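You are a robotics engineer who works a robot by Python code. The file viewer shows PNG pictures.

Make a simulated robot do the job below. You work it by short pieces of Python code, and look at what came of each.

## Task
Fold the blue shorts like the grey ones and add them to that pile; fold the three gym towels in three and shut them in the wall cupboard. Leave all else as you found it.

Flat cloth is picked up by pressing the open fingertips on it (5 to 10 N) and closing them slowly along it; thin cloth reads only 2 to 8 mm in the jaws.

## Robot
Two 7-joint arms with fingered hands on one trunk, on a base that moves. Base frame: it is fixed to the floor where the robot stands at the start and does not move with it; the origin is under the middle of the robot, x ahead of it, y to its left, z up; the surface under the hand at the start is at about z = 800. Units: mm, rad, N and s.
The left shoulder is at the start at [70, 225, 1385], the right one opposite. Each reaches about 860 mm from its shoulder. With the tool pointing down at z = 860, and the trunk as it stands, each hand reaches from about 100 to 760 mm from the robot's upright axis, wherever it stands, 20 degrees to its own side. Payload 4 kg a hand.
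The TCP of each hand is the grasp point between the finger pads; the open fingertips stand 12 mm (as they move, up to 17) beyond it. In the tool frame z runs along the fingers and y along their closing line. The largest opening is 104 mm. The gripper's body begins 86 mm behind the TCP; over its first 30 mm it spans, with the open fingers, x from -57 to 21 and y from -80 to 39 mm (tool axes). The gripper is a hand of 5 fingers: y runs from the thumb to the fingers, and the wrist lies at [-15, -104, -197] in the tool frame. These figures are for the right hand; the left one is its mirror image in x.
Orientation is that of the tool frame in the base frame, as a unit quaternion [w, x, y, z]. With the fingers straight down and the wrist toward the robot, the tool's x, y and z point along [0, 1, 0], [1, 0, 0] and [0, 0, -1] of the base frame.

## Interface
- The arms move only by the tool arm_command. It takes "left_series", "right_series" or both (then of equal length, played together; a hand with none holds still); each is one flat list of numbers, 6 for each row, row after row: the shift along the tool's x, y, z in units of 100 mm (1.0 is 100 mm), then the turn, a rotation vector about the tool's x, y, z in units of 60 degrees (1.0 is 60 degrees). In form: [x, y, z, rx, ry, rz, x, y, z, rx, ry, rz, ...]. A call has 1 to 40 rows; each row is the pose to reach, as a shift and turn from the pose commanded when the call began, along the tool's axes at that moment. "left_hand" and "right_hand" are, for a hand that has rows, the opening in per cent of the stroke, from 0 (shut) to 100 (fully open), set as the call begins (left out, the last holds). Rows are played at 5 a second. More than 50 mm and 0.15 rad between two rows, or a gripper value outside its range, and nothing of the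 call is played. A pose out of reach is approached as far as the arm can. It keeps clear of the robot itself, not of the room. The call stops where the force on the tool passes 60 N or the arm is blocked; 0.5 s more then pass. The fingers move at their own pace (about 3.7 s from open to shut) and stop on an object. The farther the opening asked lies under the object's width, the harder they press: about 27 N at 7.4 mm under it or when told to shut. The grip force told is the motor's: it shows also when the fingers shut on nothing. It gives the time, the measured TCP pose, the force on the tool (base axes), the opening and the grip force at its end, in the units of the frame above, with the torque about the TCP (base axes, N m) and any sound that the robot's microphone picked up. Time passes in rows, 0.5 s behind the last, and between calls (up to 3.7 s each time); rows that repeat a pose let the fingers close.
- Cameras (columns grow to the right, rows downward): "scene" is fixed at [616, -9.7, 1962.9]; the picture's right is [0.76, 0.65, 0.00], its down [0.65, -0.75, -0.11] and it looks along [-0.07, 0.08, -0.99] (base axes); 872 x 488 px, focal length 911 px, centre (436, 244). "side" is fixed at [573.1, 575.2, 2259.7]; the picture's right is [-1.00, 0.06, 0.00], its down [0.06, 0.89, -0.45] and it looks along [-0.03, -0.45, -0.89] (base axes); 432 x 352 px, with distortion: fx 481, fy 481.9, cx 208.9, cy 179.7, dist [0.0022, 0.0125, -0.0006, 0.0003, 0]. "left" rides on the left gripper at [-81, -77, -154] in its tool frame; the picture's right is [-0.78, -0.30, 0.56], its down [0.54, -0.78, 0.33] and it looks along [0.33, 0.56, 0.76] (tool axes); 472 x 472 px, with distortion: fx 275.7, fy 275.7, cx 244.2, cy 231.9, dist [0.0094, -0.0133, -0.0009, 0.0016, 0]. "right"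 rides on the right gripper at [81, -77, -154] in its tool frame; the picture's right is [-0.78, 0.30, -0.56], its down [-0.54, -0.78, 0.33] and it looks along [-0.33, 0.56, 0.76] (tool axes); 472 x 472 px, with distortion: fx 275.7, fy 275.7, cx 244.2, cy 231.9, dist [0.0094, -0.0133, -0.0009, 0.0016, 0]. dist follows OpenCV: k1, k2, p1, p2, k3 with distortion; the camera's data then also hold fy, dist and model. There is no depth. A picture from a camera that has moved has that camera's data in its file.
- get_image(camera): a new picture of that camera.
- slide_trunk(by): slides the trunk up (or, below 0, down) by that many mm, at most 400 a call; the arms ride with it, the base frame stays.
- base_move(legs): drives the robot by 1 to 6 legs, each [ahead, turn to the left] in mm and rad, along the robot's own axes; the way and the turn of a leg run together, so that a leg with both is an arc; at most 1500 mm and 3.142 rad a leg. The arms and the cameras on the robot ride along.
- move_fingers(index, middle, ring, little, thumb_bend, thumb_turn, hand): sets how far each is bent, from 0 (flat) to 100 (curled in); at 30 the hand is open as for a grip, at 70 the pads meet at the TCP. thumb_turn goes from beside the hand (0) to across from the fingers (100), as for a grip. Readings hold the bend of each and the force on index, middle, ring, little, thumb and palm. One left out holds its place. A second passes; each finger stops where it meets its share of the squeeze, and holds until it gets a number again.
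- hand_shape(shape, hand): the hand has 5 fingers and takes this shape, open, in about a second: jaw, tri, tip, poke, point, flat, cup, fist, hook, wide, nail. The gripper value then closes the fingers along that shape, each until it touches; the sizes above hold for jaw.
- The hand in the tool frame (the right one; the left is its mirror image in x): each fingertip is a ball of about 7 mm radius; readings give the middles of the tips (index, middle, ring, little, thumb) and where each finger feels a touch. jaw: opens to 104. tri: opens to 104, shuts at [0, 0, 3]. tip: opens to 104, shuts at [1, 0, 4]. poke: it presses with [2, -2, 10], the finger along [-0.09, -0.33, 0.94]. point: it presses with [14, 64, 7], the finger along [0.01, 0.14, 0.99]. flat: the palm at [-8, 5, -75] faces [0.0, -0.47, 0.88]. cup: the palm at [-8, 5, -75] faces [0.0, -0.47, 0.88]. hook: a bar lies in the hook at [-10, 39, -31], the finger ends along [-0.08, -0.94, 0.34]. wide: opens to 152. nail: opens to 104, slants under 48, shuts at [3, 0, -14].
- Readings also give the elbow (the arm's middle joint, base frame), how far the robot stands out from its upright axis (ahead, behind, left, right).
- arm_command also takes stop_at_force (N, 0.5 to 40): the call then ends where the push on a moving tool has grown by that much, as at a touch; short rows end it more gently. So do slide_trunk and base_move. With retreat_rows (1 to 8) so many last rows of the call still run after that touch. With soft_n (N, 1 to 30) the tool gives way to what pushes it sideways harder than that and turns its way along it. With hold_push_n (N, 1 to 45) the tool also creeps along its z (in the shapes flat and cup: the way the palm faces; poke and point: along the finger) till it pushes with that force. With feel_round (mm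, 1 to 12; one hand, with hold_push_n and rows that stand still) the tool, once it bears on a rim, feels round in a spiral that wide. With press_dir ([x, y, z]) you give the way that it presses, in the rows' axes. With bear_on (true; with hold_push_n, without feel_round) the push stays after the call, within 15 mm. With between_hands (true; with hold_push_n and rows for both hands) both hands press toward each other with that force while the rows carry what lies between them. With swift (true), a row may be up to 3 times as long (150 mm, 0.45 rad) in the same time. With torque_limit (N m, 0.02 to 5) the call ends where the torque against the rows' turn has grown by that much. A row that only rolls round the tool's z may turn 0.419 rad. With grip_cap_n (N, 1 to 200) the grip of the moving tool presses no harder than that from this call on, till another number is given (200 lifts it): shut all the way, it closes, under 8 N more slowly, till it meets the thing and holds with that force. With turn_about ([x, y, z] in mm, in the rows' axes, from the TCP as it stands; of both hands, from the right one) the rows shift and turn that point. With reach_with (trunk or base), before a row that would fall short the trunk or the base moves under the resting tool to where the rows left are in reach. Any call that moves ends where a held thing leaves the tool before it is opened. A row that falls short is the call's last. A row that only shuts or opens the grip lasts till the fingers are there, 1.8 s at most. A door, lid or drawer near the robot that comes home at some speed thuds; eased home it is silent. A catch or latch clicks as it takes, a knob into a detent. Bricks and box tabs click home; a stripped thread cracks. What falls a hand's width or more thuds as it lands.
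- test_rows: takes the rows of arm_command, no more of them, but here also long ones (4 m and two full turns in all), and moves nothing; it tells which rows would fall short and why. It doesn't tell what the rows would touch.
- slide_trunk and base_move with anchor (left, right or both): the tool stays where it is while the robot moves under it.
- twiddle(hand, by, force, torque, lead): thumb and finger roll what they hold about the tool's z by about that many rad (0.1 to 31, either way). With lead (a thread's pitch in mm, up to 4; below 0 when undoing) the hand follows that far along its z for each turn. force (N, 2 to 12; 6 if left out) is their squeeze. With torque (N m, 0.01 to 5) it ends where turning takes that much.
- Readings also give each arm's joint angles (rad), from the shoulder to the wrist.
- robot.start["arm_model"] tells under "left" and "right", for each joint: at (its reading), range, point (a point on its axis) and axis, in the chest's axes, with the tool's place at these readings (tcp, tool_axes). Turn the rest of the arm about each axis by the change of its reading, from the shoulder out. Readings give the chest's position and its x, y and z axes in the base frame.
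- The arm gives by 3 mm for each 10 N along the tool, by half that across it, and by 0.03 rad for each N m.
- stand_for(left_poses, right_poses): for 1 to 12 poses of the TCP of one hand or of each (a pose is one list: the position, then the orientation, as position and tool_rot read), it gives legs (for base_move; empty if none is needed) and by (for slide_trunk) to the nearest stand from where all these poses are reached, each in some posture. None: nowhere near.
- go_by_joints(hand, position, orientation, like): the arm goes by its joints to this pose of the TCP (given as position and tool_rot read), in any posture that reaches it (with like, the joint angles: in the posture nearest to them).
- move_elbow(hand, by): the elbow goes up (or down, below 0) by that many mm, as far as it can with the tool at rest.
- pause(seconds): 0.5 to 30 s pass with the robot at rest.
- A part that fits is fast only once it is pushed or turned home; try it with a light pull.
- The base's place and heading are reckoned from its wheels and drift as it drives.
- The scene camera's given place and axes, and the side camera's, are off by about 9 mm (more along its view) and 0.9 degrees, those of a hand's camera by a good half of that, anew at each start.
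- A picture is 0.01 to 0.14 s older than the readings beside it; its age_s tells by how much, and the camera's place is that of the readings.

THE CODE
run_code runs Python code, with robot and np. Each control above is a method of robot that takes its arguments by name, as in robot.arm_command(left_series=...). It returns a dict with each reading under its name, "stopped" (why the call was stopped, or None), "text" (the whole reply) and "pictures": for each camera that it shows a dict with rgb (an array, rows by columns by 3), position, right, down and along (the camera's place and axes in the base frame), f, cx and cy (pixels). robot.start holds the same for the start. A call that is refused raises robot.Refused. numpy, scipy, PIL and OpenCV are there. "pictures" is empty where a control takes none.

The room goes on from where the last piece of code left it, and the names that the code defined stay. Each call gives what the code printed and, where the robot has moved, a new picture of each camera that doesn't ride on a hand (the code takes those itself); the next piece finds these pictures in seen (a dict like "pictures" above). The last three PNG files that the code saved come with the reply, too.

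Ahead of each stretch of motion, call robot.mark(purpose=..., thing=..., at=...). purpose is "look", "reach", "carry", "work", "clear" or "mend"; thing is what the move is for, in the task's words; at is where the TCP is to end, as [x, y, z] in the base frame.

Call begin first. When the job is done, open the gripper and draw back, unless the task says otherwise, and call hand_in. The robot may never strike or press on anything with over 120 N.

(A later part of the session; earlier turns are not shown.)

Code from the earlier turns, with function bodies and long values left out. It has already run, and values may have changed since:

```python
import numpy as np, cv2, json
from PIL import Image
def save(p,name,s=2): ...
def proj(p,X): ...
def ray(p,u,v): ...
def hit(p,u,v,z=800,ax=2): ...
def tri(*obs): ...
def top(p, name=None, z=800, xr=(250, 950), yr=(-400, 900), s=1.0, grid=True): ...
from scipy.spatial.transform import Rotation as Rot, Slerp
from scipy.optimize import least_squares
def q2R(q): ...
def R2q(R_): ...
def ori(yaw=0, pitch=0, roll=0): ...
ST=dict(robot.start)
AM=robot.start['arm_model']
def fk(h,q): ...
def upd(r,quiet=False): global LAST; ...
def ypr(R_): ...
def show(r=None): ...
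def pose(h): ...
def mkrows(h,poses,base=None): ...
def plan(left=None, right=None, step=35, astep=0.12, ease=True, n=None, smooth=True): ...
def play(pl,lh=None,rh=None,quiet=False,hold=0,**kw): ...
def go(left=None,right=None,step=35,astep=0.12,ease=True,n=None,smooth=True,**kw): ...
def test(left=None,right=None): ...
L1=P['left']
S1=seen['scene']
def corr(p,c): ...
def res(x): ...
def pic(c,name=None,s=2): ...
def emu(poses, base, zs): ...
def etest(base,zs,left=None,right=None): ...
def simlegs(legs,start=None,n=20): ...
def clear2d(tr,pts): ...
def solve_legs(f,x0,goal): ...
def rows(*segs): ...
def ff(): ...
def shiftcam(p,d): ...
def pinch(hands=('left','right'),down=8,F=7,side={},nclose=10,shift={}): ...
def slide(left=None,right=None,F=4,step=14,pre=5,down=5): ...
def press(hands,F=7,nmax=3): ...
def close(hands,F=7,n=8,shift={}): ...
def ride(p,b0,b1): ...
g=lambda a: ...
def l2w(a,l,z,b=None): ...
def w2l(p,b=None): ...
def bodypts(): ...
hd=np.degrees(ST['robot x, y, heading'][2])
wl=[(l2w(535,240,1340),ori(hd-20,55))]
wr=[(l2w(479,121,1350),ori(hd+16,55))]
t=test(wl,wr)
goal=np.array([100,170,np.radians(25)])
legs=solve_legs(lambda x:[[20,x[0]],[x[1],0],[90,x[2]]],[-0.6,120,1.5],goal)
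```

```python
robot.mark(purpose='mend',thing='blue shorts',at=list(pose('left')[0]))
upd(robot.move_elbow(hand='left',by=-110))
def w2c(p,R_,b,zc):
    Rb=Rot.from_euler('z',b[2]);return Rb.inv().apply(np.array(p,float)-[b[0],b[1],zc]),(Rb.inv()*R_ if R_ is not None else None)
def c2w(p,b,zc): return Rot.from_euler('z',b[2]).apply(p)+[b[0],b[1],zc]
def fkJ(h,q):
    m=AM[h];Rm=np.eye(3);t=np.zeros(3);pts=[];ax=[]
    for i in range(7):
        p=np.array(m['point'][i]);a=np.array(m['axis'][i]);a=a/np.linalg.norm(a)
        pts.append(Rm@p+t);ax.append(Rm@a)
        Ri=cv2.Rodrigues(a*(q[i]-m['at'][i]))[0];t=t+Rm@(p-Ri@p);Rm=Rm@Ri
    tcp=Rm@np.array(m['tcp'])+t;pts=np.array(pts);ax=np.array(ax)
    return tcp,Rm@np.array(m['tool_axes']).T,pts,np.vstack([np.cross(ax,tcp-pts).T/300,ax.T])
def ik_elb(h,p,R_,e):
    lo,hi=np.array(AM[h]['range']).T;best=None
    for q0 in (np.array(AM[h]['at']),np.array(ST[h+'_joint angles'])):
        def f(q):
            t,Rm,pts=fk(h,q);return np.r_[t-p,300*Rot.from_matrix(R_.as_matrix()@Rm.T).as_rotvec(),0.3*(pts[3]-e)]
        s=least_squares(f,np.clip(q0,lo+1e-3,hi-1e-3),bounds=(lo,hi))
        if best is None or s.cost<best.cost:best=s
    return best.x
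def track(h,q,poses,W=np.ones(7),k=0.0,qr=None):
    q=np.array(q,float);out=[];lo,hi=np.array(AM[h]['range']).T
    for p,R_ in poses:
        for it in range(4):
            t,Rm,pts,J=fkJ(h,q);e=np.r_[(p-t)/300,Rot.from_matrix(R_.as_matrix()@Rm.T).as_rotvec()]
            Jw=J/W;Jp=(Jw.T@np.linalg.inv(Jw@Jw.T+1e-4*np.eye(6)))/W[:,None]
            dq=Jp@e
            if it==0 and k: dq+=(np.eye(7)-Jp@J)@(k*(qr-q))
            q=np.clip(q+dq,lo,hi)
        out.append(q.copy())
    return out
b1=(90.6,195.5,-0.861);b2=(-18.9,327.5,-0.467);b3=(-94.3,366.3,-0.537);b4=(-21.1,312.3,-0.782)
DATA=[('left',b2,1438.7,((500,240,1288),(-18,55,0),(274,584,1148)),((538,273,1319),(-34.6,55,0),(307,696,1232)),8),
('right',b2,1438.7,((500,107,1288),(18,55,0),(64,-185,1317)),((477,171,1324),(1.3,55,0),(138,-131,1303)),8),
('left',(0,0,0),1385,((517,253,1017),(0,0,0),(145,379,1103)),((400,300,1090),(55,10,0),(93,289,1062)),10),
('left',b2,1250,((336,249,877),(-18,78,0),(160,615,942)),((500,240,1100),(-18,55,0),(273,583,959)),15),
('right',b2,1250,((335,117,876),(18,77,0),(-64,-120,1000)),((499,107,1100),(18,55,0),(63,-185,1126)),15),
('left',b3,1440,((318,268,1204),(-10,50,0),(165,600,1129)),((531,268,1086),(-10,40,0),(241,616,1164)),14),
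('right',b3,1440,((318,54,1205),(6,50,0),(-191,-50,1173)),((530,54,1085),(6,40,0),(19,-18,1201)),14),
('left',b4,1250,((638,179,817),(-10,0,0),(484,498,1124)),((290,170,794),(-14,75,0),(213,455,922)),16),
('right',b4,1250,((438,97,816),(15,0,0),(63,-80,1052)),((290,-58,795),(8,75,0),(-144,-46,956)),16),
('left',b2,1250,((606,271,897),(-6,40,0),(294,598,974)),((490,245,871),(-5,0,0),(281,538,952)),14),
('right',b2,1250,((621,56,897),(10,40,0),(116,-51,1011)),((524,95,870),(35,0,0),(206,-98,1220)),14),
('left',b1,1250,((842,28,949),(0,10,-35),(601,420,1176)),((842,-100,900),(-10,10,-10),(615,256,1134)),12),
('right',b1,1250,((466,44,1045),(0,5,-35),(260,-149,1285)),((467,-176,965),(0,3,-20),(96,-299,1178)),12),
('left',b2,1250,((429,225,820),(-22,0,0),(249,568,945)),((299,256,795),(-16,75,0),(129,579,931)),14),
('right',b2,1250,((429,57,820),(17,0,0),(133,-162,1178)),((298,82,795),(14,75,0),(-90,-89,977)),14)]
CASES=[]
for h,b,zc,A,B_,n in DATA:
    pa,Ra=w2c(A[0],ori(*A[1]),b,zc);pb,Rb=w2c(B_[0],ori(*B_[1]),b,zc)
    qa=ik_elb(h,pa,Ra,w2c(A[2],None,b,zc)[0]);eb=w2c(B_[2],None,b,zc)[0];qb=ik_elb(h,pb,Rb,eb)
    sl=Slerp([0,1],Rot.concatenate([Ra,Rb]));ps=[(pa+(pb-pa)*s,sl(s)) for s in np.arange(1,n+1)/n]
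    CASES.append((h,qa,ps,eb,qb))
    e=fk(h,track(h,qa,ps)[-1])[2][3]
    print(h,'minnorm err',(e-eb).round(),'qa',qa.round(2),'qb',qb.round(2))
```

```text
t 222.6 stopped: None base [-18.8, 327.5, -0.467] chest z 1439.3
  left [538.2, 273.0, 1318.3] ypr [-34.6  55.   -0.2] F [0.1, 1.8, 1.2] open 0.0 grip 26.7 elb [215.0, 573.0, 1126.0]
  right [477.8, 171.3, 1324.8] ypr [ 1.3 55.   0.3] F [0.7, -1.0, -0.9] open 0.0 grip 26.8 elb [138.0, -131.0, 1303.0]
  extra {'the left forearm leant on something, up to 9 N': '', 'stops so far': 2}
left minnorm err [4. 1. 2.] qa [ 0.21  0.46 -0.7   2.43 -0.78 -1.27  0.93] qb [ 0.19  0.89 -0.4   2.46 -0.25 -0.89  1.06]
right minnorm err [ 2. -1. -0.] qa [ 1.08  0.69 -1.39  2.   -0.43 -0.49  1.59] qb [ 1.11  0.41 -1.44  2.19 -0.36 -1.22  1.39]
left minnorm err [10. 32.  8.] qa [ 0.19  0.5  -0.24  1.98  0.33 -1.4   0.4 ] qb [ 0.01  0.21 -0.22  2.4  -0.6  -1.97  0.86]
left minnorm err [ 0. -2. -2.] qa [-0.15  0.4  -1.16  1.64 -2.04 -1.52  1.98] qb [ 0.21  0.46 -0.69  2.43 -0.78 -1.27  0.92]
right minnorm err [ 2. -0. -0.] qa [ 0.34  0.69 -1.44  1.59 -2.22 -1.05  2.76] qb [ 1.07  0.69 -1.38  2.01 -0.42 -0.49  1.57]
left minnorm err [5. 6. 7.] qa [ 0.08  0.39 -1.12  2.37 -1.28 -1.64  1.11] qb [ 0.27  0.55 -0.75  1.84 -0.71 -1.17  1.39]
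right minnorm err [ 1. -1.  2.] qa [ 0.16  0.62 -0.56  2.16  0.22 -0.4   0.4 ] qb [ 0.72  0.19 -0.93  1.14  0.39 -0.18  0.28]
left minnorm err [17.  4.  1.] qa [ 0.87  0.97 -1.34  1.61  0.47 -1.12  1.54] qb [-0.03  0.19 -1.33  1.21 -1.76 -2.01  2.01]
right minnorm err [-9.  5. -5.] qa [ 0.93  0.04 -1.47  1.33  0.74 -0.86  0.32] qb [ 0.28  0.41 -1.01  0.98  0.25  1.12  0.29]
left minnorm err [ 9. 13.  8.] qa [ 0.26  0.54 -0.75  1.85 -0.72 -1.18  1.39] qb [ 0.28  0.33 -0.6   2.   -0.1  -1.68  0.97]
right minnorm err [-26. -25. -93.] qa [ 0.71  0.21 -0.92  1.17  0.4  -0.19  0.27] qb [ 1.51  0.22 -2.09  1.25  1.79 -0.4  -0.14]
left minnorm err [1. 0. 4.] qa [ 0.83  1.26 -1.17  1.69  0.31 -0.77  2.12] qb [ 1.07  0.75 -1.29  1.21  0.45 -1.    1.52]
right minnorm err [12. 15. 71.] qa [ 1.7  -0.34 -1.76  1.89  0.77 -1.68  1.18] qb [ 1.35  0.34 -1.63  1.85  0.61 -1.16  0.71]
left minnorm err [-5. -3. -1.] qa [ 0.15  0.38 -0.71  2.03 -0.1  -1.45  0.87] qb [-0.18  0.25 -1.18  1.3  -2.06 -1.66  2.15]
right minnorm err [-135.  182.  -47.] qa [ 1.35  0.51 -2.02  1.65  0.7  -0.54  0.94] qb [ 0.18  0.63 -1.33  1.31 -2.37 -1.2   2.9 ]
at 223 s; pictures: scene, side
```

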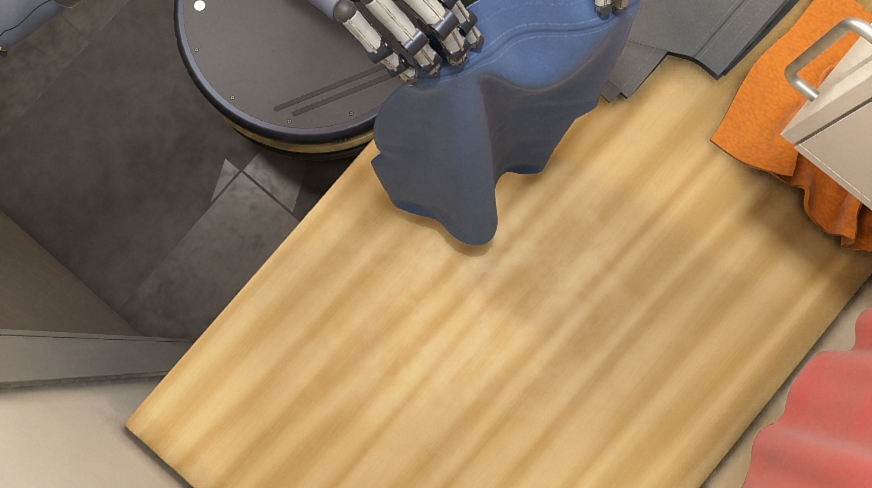

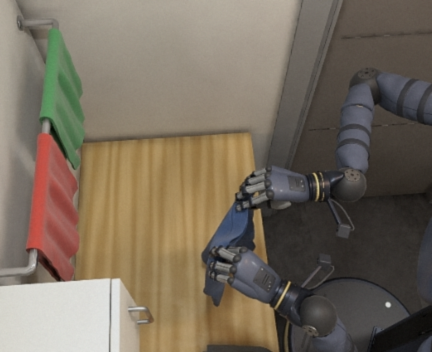

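```python
ROOM={'Lwall':((-2000,744,0),(2000,900,2500)),'Rwall':((150,-600,0),(2000,-336,2500)),'frame':((150,-600,0),(250,-328,2500)),'door':((-2000,-600,0),(150,-398,2500)),
'back':((965,-600,0),(1200,900,2500)),'table':((368,-340,775),(965,744,801)),'cup':((718,329,1160),(965,690,1422)),'handle':((682,362,1185),(718,378,1322)),'rail':((872,-305,1396),(965,310,1420))}
def spheres(h,q,b,zc,op=30):
    t,Rm,pts=fk(h,q);sx=1 if h=='right' else -1;S=[]
    for s in np.linspace(0,1,5): S.append(('upper',pts[1]+(pts[3]-pts[1])*s,58-10*s))
    for s in np.linspace(.2,1,5): S.append(('fore',pts[3]+(pts[5]-pts[3])*s,47-5*s))
    T=lambda v:t+Rm@(np.array(v,float)*[sx,1,1])
    S+=[('wrist',T([-15,-70,-152]),38),('palm',T([-15,-25,-105]),38),('palm',T([-2,12,-78]),22),('palm',T([-36,10,-78]),22),('thumb',T([0,-42,-65]),20),('cam',T([81,-77,-154]),28),('cam',T([40,-77,-154]),10)]
    g=7+op/2
    for x in (8,-11,-29,-46):
        S+=[('fing',T([x,min(62,30+op*.3),-45]),11),('tip',T([x*.92,g,3 if x>-40 else -13]),7)]
    S.append(('tip',T([0,-g,3]),7))
    Rb=Rot.from_euler('z',b[2]).as_matrix()
    return [(n,Rb@c+[b[0],b[1],zc],r) for n,c,r in S]
def roomclear(S,res,tag,skip=()):
    C=np.array([c for n,c,r in S]);Rr=np.array([r for n,c,r in S])
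    for k,bx in ROOM.items():
        if callable(bx): d=bx(C)-Rr
        else: d=np.linalg.norm(np.maximum(np.maximum(np.array(bx[0])-C,C-np.array(bx[1])),0),axis=1)-Rr
        for i in np.argsort(d):
            if (k,S[i][0]) in skip or (k=='table' and S[i][0] in('tip',)): continue
            if d[i]<res.get(k,(1e9,))[0]: res[k]=(round(float(d[i])),tag,S[i][0])
            break
class Sim:
    def __init__(s):
        s.q={h:np.array(ST[h+'_joint angles']) for h in('left','right')};s.b=tuple(ST['robot x, y, heading']);s.zc=ST['chest position'][2];s.res={};s.op={h:ST[h+'_opening'] for h in s.q};s.skip=();s.warn=[]
        s.p={h:pose(h) for h in s.q}
    def probe(s,tag):
        SS={h:spheres(h,s.q[h],s.b,s.zc,s.op[h]) for h in s.q}
        for h in SS: roomclear(SS[h],s.res,h[0]+tag,s.skip)
        A,B=SS['left'][2:],SS['right'][2:]
        d=np.linalg.norm(np.array([c for _,c,_ in A])[:,None]-np.array([c for _,c,_ in B])[None],axis=2)-np.array([r for *_,r in A])[:,None]-np.array([r for *_,r in B])[None]
        i,j=np.unravel_index(d.argmin(),d.shape)
        if d[i,j]<s.res.get('self',(1e9,))[0]: s.res['self']=(round(float(d[i,j])),tag,A[i][0]+'/'+B[j][0])
    def step(s,ps,tag):
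        for h,(p,R_) in ps.items():
            pc,Rc=w2c(p,R_,s.b,s.zc);s.q[h]=track(h,s.q[h],[(pc,Rc)])[-1];s.p[h]=(np.array(p,float),R_)
            t,Rm,_=fk(h,s.q[h]);lo,hi=np.array(AM[h]['range']).T;m=np.minimum(s.q[h]-lo,hi-s.q[h])
            if np.linalg.norm(t-pc)>4 or m.min()<0.04: s.warn.append(f'{h[0]}{tag}:err{np.linalg.norm(t-pc):.0f} j{m.argmin()+1}')
        s.probe(tag)
    def play(s,pl,tag=''):
        for i in range(len(next(iter(pl.values())))): s.step({h:v[i] for h,v in pl.items()},f'{tag}{i}')
        return s
    def go(s,left=None,right=None,tag='',**k):
        global pose
        old=pose;pose=lambda h:s.p[h]
        try: pl=plan(left,right,**k)
        finally: pose=old
        return s.play(pl,tag)
    def rideto(s,b,zc,anchor,tag):
        for h in s.q:
            if h not in anchor:
                pc,Rc=w2c(*s.p[h],s.b,s.zc);s.p[h]=(c2w(pc,b,zc),Rot.from_euler('z',b[2])*Rc)
        s.b,s.zc=tuple(b),zc;s.step({h:s.p[h] for h in anchor},tag)
    def base(s,legs,anchor=(),tag='B'):
        for i,b in enumerate(simlegs(legs,s.b,10)): s.rideto(b,s.zc,anchor,f'{tag}{i}')
        return s
    def trunk(s,by,anchor=(),tag='T'):
        for i in range(8): s.rideto(s.b,s.zc+by/8,anchor,f'{tag}{i}')
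        return s
    def elbow(s,h,by):
        z0=fk(h,s.q[h])[2][3][2];pc,Rc=w2c(*s.p[h],s.b,s.zc)
        for i in range(80):
            J=fkJ(h,s.q[h])[3];n=np.linalg.svd(J)[2][-1]*0.03;za=fk(h,s.q[h])[2][3][2];dz=fk(h,s.q[h]+n)[2][3][2]-za
            if (za-z0)*np.sign(by)>=abs(by) or abs(dz)<0.1:break
            s.q[h]=track(h,s.q[h]+n*np.sign(dz*by),[(pc,Rc)])[-1];s.probe('E')
        return s
    def rep(s,lim=45):
        print('  clear',{k:v for k,v in s.res.items() if v[0]<lim},'elb',{h[0]:c2w(fk(h,s.q[h])[2][3],s.b,s.zc).round().tolist() for h in s.q},'q6',[round(float(s.q[h][5]),2) for h in s.q],'warn',s.warn[:2],s.warn[-1:],len(s.warn));s.last=s.res;s.res={};s.warn=[];return s
def go(left=None,right=None,step=35,astep=0.12,ease=True,n=None,smooth=True,margin=10,skip=(),**kw):
    pl=plan(left,right,step,astep,ease,n,smooth);s=Sim();s.skip=skip;s.probe('now');now=dict(s.res);s.res={};s.play(pl)
    bad={k:v for k,v in s.res.items() if v[0]<(margin if k not in('table','self') else -3) and v[0]<now[k][0]-2}
    if bad: raise Exception(f'clearance {bad}')
    return play(pl,**kw)
for goal in ([100,170,np.radians(25)],[110,190,np.radians(15)],[80,200,np.radians(20)]):
    legs=solve_legs(lambda x:[[20,x[0]],[x[1],0],[90,x[2]]],[-0.6,120,1.5],np.array(goal));print(np.round(legs,2).tolist())
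    s=Sim();s.elbow('right',-150).rep();s.base(legs).rep();print([s.p[h][0].round() for h in s.p])
    s.go([([575,665,1335],ori(5,55))],[([575,533,1345],ori(41,55))]).rep()
    s.go([([575,665,1285],ori(5,50)),([415,665,1100],ori(5,25))],[([575,533,1290],ori(41,50)),([415,533,1100],ori(35,25,12))]).rep()
    s.trunk(-180,('left','right')).rep()
    s.go([([500,665,1020],ori(3,15)),([640,665,850],ori(0,5))],[([500,533,1020],ori(30,15,18)),([640,533,850],ori(25,5,22))]).rep()
```

```text
[[20.0, -0.81], [115.32, 0.0], [90.0, 1.71]]
  clear {'self': (20, 'E', 'cam/cam')} elb {'l': [216.0, 575.0, 1126.0], 'r': [74.0, -1.0, 1152.0]} q6 [-0.84, -0.96] warn [] [] 0
  clear {'Rwall': (39, 'rB20', 'tip'), 'frame': (31, 'rB20', 'tip'), 'self': (20, 'B0', 'cam/cam')} elb {'l': [51.0, 507.0, 1126.0], 'r': [416.0, 40.0, 1152.0]} q6 [-0.84, -0.96] warn [] [] 0
[array([ 488.,  574., 1318.]), array([ 530.,  463., 1325.])]
  clear {'Lwall': (24, 'l4', 'fing'), 'self': (18, '0', 'cam/cam')} elb {'l': [84.0, 639.0, 1208.0], 'r': [403.0, 135.0, 1177.0]} q6 [-0.53, -1.02] warn [] [] 0
  clear {'Lwall': (21, 'l9', 'fing'), 'self': (17, '9', 'cam/cam')} elb {'l': [-72.0, 635.0, 1251.0], 'r': [259.0, 104.0, 1127.0]} q6 [-0.48, -1.12] warn [] [] 0
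  clear {'Lwall': (8, 'lT7', 'upper'), 'self': (17, 'T0', 'cam/cam')} elb {'l': [-63.0, 688.0, 1153.0], 'r': [306.0, 177.0, 987.0]} q6 [-0.8, -1.59] warn ['rT4:err0 j2', 'rT5:err11 j2'] ['rT7:err29 j2'] 4
  clear {'Lwall': (-10, 'l1', 'upper'), 'self': (16, '0', 'cam/cam')} elb {'l': [214.0, 623.0, 1060.0], 'r': [392.0, 149.0, 999.0]} q6 [-0.82, -0.9] warn ['r0:err14 j2', 'r1:err0 j2'] ['r2:err0 j2'] 3
[[20.0, -0.67], [96.86, 0.0], [90.0, 1.4]]
  clear {'self': (20, 'E', 'cam/cam')} elb {'l': [216.0, 575.0, 1126.0], 'r': [74.0, -1.0, 1152.0]} q6 [-0.84, -0.96] warn [] [] 0
  clear {'handle': (39, 'lB27', 'tip'), 'self': (20, 'B0', 'cam/cam')} elb {'l': [120.0, 531.0, 1126.0], 'r': [398.0, 7.0, 1152.0]} q6 [-0.84, -0.96] warn [] [] 0
[array([ 562.,  520., 1318.]), array([ 585.,  404., 1325.])]
  clear {'Lwall': (24, 'l4', 'fing'), 'self': (18, '0', 'cam/cam')} elb {'l': [86.0, 655.0, 1204.0], 'r': [389.0, 132.0, 1183.0]} q6 [-0.56, -0.97] warn [] [] 0
  clear {'Lwall': (21, 'l9', 'fing'), 'self': (17, '9', 'cam/cam')} elb {'l': [-71.0, 630.0, 1263.0], 'r': [246.0, 105.0, 1130.0]} q6 [-0.44, -1.09] warn [] [] 0
  clear {'Lwall': (21, 'lT7', 'upper'), 'self': (17, 'T0', 'cam/cam')} elb {'l': [-57.0, 675.0, 1134.0], 'r': [310.0, 161.0, 986.0]} q6 [-0.85, -1.58] warn ['rT3:err0 j2', 'rT4:err12 j2'] ['rT7:err49 j2'] 5
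  clear {'Lwall': (-48, 'l3', 'upper'), 'self': (17, '4', 'cam/cam')} elb {'l': [281.0, 702.0, 1342.0], 'r': [393.0, 147.0, 1014.0]} q6 [-0.16, -0.85] warn ['r0:err32 j2', 'r1:err13 j2'] ['l11:err175 j1'] 9
[[20.0, -0.88], [76.08, 0.0], [90.0, 1.7]]
  clear {'self': (20, 'E', 'cam/cam')} elb {'l': [216.0, 575.0, 1126.0], 'r': [74.0, -1.0, 1152.0]} q6 [-0.84, -0.96] warn [] [] 0
  clear {'self': (20, 'B0', 'cam/cam')} elb {'l': [60.0, 540.0, 1126.0], 'r': [383.0, 43.0, 1152.0]} q6 [-0.84, -0.96] warn [] [] 0
[array([ 501.,  568., 1318.]), array([ 534.,  455., 1325.])]
  clear {'Lwall': (24, 'l4', 'fing'), 'self': (18, '0', 'cam/cam')} elb {'l': [94.0, 653.0, 1192.0], 'r': [387.0, 135.0, 1180.0]} q6 [-0.6, -0.98] warn [] [] 0
  clear {'Lwall': (21, 'l9', 'fing'), 'self': (17, '9', 'cam/cam')} elb {'l': [-74.0, 645.0, 1227.0], 'r': [240.0, 109.0, 1124.0]} q6 [-0.56, -1.09] warn [] [] 0
  clear {'Lwall': (-14, 'lT7', 'upper'), 'self': (17, 'T0', 'cam/cam')} elb {'l': [-48.0, 710.0, 1118.0], 'r': [279.0, 186.0, 984.0]} q6 [-0.94, -1.56] warn ['rT5:err0 j2', 'rT6:err10 j2'] ['rT7:err22 j2'] 3
  clear {'Lwall': (-41, 'l2', 'upper'), 'self': (17, '4', 'cam/cam')} elb {'l': [210.0, 651.0, 1052.0], 'r': [370.0, 165.0, 1006.0]} q6 [-0.84, -0.87] warn ['r0:err10 j2', 'r1:err0 j2'] ['r2:err0 j2'] 3
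at 223 s; pictures: none, as the robot has not moved
```

```python
import inspect
pic('scene','a.png');pic('side','b.png',3)
show()
```

```text
t 222.6 stopped: None base [-18.8, 327.5, -0.467] chest z 1439.3
  left [538.2, 273.0, 1318.3] ypr [-34.6  55.   -0.2] F [0.1, 1.8, 1.2] open 0.0 grip 26.7 elb [215.0, 573.0, 1126.0]
  right [477.8, 171.3, 1324.8] ypr [ 1.3 55.   0.3] F [0.7, -1.0, -0.9] open 0.0 grip 26.8 elb [138.0, -131.0, 1303.0]
at 225 s; pictures: a.png, b.png
```

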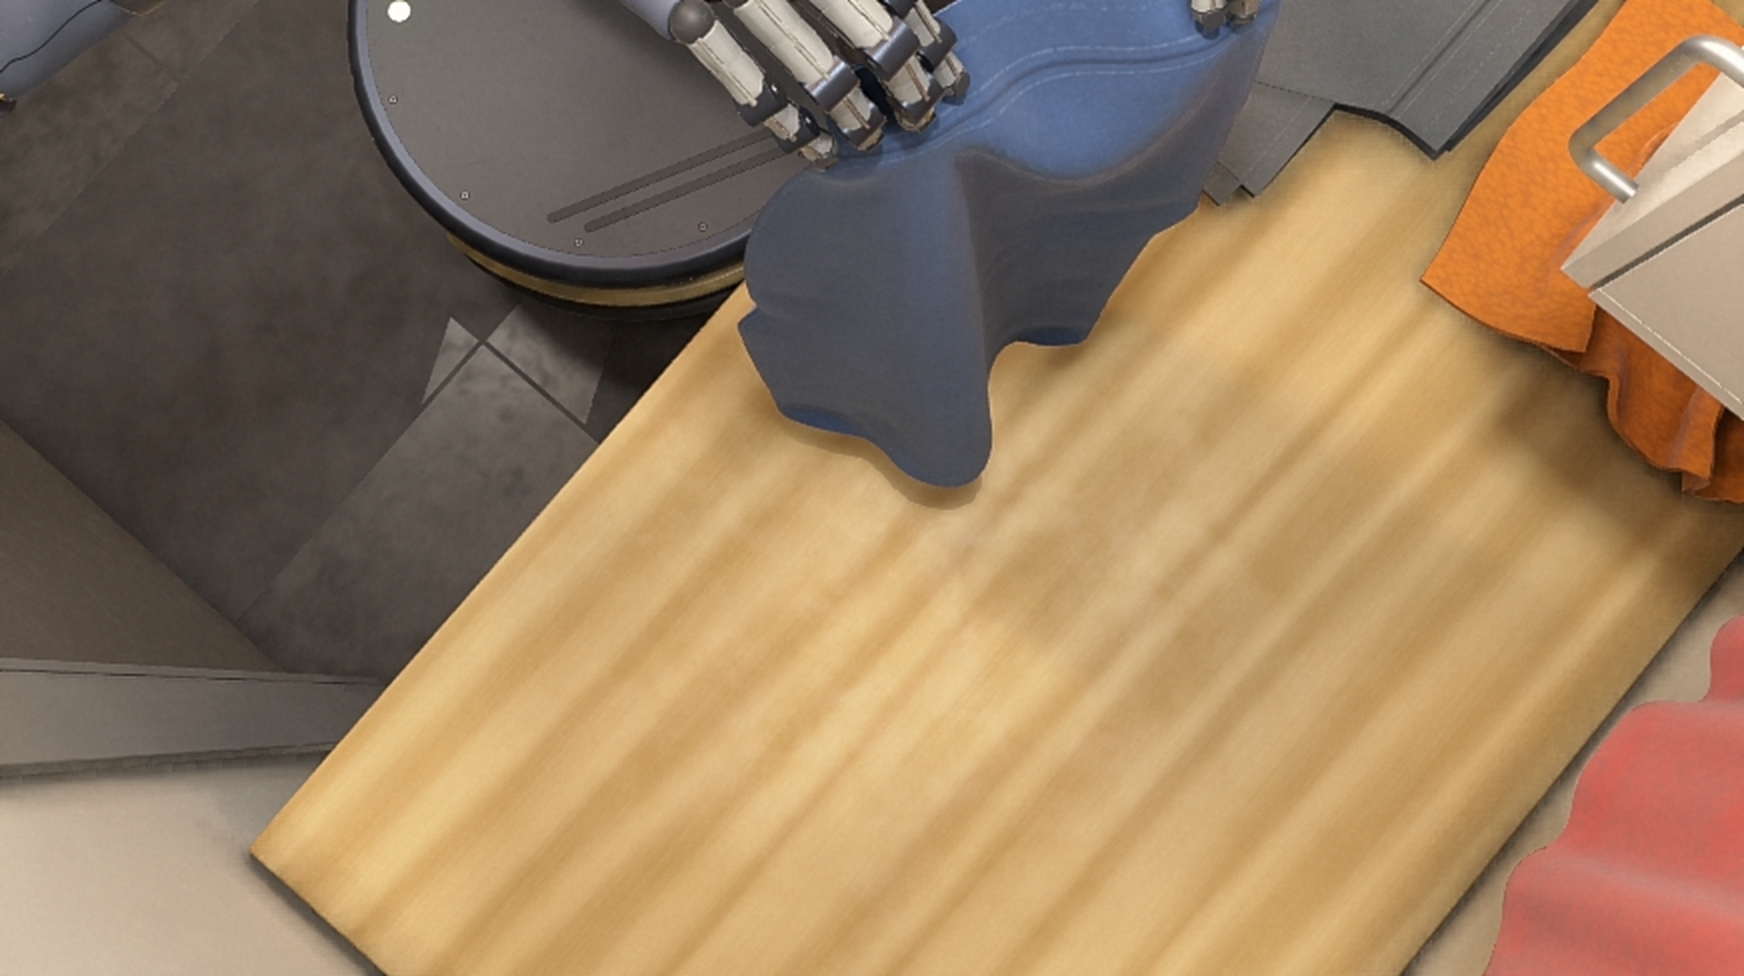

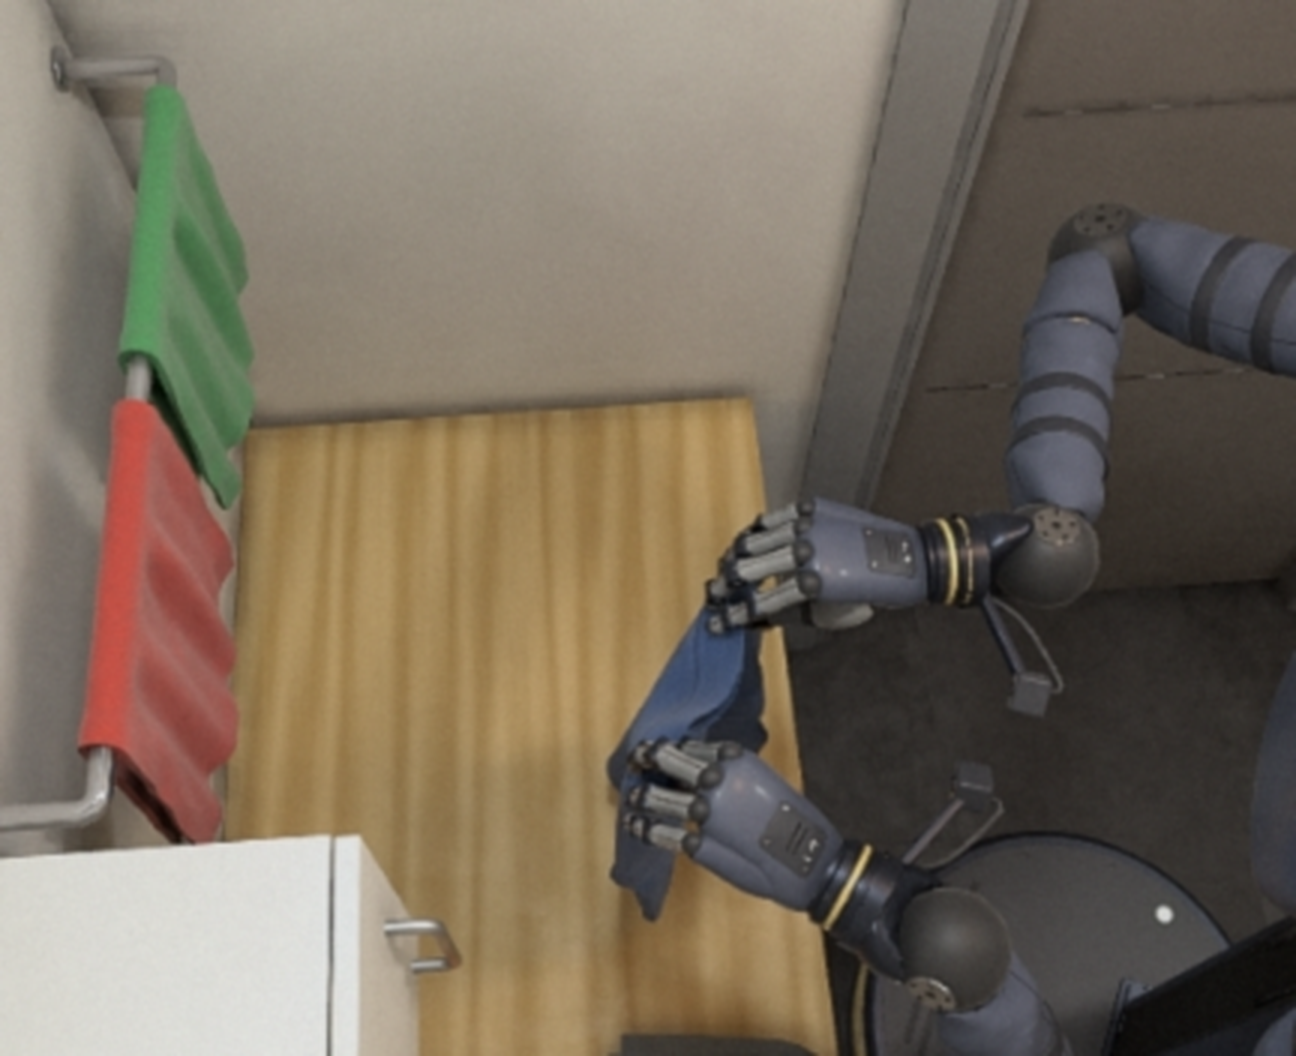

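```python
import os, glob
fs=sorted(glob.glob('*.png'),key=os.path.getmtime);print(os.getcwd(),fs)
l=pic('left');r=pic('right')
Image.fromarray(np.hstack([l['rgb'],r['rgb']])).resize((1700,850),Image.LANCZOS).save('a.png')
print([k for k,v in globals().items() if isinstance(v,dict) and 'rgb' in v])
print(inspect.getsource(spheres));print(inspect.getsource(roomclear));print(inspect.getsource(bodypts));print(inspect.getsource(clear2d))
print(ST['stands out'],ST['trunk travel left (down, up)'],ST['left_joint angles'],ST['right_joint angles'])
print(AM['left']['range'],AM['right']['range'])
```

```text
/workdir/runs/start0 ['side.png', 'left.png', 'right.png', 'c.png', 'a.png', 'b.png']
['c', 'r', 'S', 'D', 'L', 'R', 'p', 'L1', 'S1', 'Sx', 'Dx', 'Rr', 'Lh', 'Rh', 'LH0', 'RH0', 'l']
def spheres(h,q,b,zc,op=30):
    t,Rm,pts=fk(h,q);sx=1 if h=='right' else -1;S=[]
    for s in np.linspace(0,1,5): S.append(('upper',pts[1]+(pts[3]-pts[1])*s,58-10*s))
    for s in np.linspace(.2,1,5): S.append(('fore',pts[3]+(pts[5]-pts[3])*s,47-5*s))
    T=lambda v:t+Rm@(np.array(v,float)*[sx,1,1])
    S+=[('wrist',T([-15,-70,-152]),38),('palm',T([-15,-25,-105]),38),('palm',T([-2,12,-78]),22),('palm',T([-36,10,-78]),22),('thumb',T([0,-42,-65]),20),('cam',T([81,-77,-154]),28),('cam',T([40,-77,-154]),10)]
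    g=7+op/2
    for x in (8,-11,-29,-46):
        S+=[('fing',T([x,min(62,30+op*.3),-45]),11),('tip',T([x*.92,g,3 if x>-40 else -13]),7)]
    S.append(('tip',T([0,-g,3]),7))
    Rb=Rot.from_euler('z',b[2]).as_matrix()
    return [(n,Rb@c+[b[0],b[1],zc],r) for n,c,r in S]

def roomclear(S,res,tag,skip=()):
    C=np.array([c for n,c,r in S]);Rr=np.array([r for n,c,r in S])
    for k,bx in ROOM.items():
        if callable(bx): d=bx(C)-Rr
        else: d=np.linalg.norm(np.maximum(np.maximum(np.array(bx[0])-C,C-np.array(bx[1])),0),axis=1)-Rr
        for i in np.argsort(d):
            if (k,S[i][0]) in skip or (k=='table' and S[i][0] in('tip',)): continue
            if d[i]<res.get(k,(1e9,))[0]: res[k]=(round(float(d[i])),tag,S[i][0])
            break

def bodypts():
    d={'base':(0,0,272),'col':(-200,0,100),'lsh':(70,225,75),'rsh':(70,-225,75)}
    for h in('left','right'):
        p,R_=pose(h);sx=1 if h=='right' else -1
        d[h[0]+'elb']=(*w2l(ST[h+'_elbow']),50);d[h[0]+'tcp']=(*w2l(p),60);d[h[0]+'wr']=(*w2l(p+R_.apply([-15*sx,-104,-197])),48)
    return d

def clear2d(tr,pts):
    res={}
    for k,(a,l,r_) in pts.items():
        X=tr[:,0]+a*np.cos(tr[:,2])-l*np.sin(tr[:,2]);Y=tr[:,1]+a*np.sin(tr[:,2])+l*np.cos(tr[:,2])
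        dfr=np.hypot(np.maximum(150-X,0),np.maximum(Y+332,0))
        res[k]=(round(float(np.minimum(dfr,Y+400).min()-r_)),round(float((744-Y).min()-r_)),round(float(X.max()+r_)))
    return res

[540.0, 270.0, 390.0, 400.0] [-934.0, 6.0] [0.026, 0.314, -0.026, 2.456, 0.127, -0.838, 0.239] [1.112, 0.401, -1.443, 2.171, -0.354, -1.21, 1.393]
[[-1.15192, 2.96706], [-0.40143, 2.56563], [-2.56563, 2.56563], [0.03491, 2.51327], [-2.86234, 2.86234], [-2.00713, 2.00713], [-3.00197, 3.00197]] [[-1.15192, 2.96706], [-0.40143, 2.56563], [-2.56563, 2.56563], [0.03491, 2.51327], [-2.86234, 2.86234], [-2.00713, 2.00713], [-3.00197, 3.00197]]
at 225 s; pictures: a.png
```

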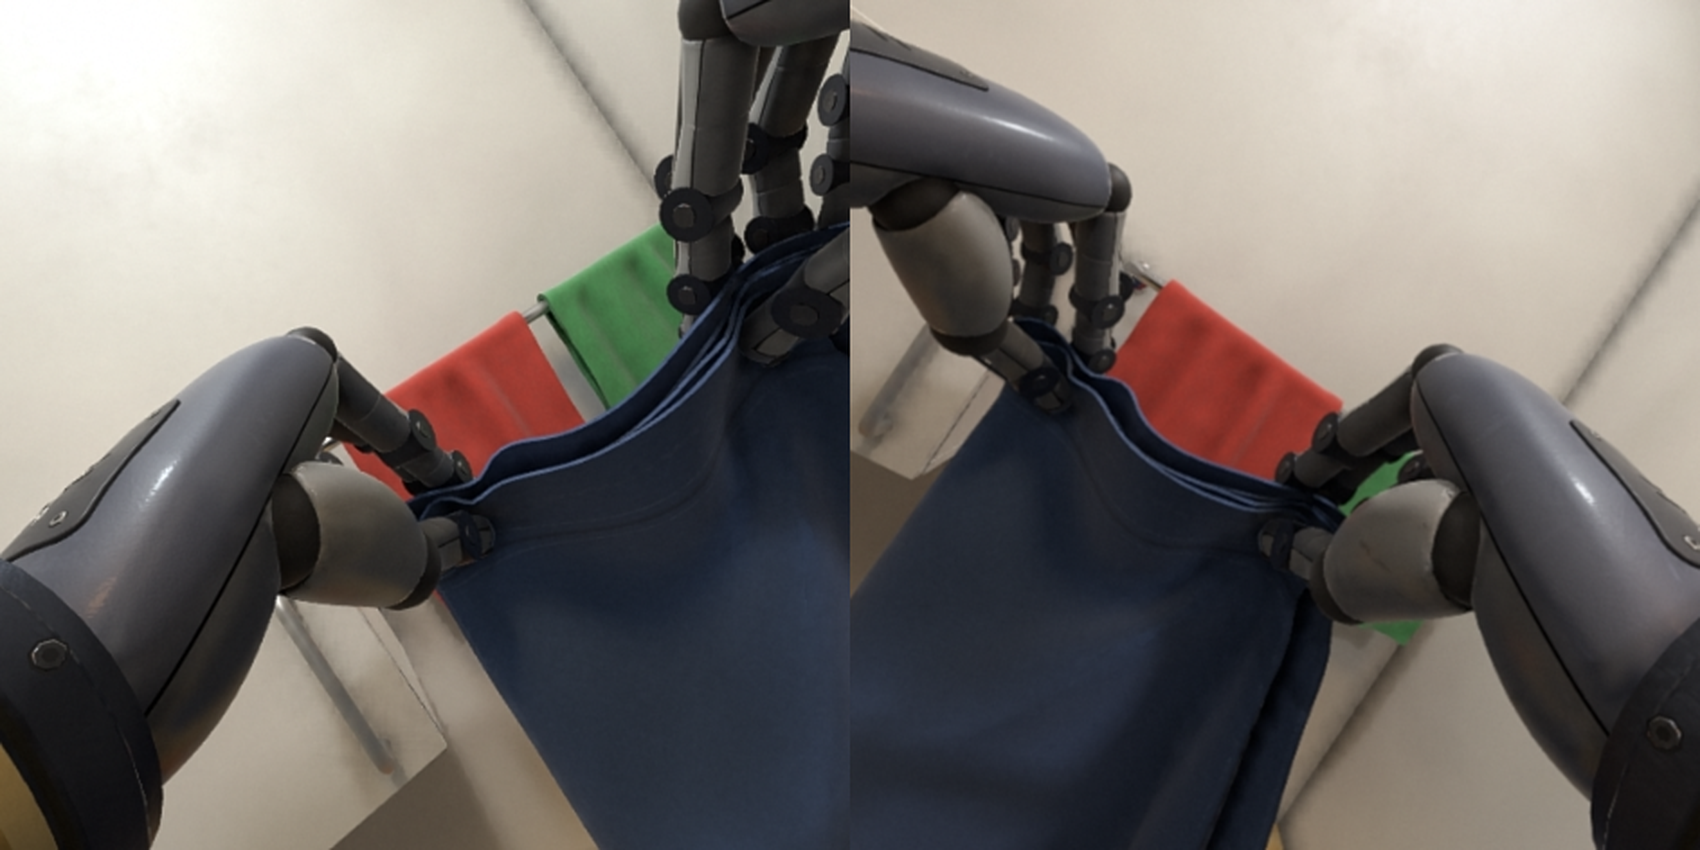

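```python
ims=[]
for k in ['S','D','L','R','L1','S1','Sx','Dx','Rr','Lh','Rh','LH0','RH0']:
    im=Image.fromarray(globals()[k]['rgb']);im.thumbnail((440,330));c_=Image.new('RGB',(440,330));c_.paste(im);a_=np.array(c_);cv2.putText(a_,k,(5,25),0,0.9,(255,255,0),2);ims.append(a_)
while len(ims)%4: ims.append(np.zeros_like(ims[0]))
Image.fromarray(np.vstack([np.hstack(ims[i:i+4]) for i in range(0,len(ims),4)])).save('a.png')
```

```text
at 225 s; pictures: a.png
```

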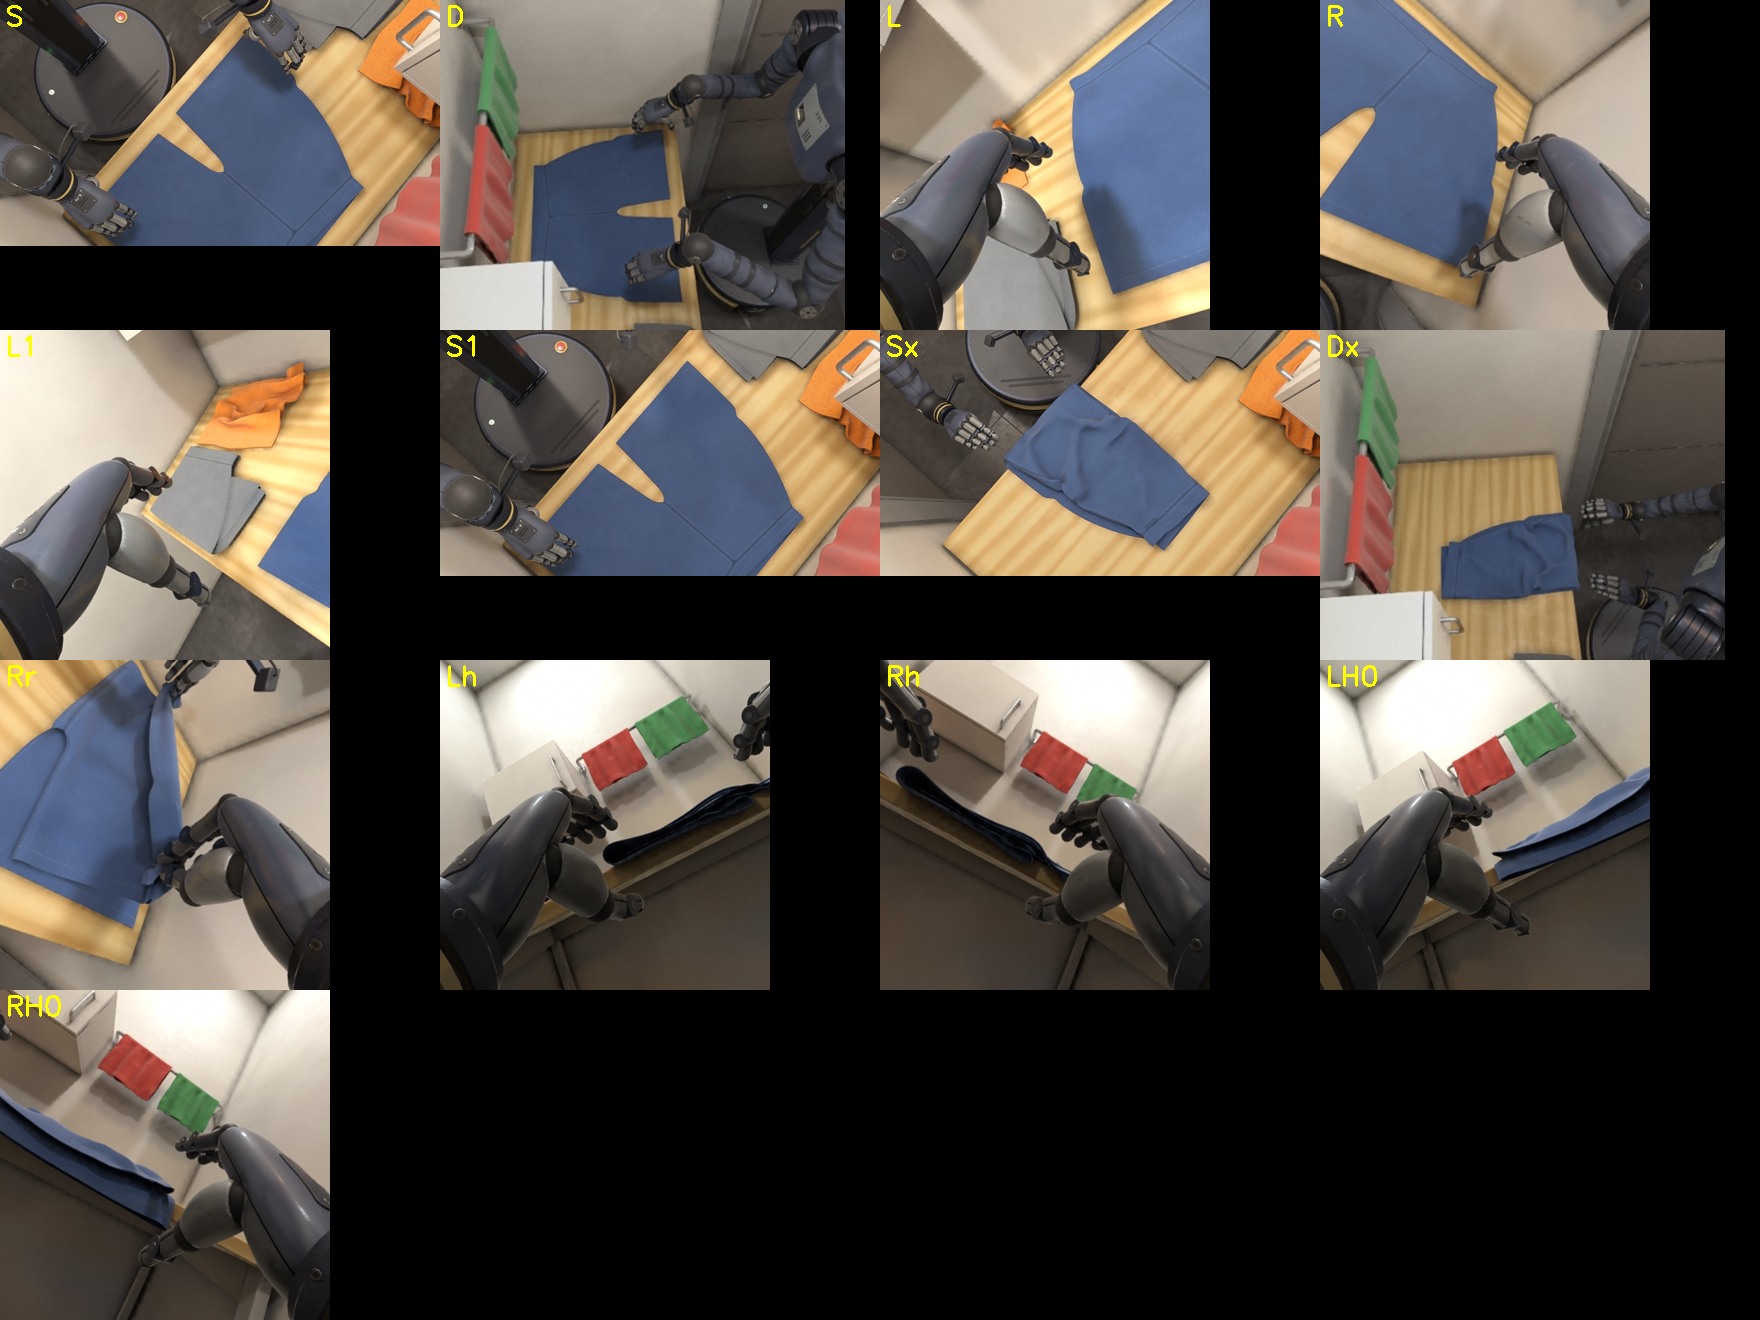

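```python
a_=top(L1,None,z=820,xr=(330,960),yr=(300,780),s=1.5)
b_=top(S1,None,z=803,xr=(330,960),yr=(-340,440),s=1.5)
Image.fromarray(np.hstack([a_,b_])).save('a.png')
```

```text
at 225 s; pictures: a.png
```

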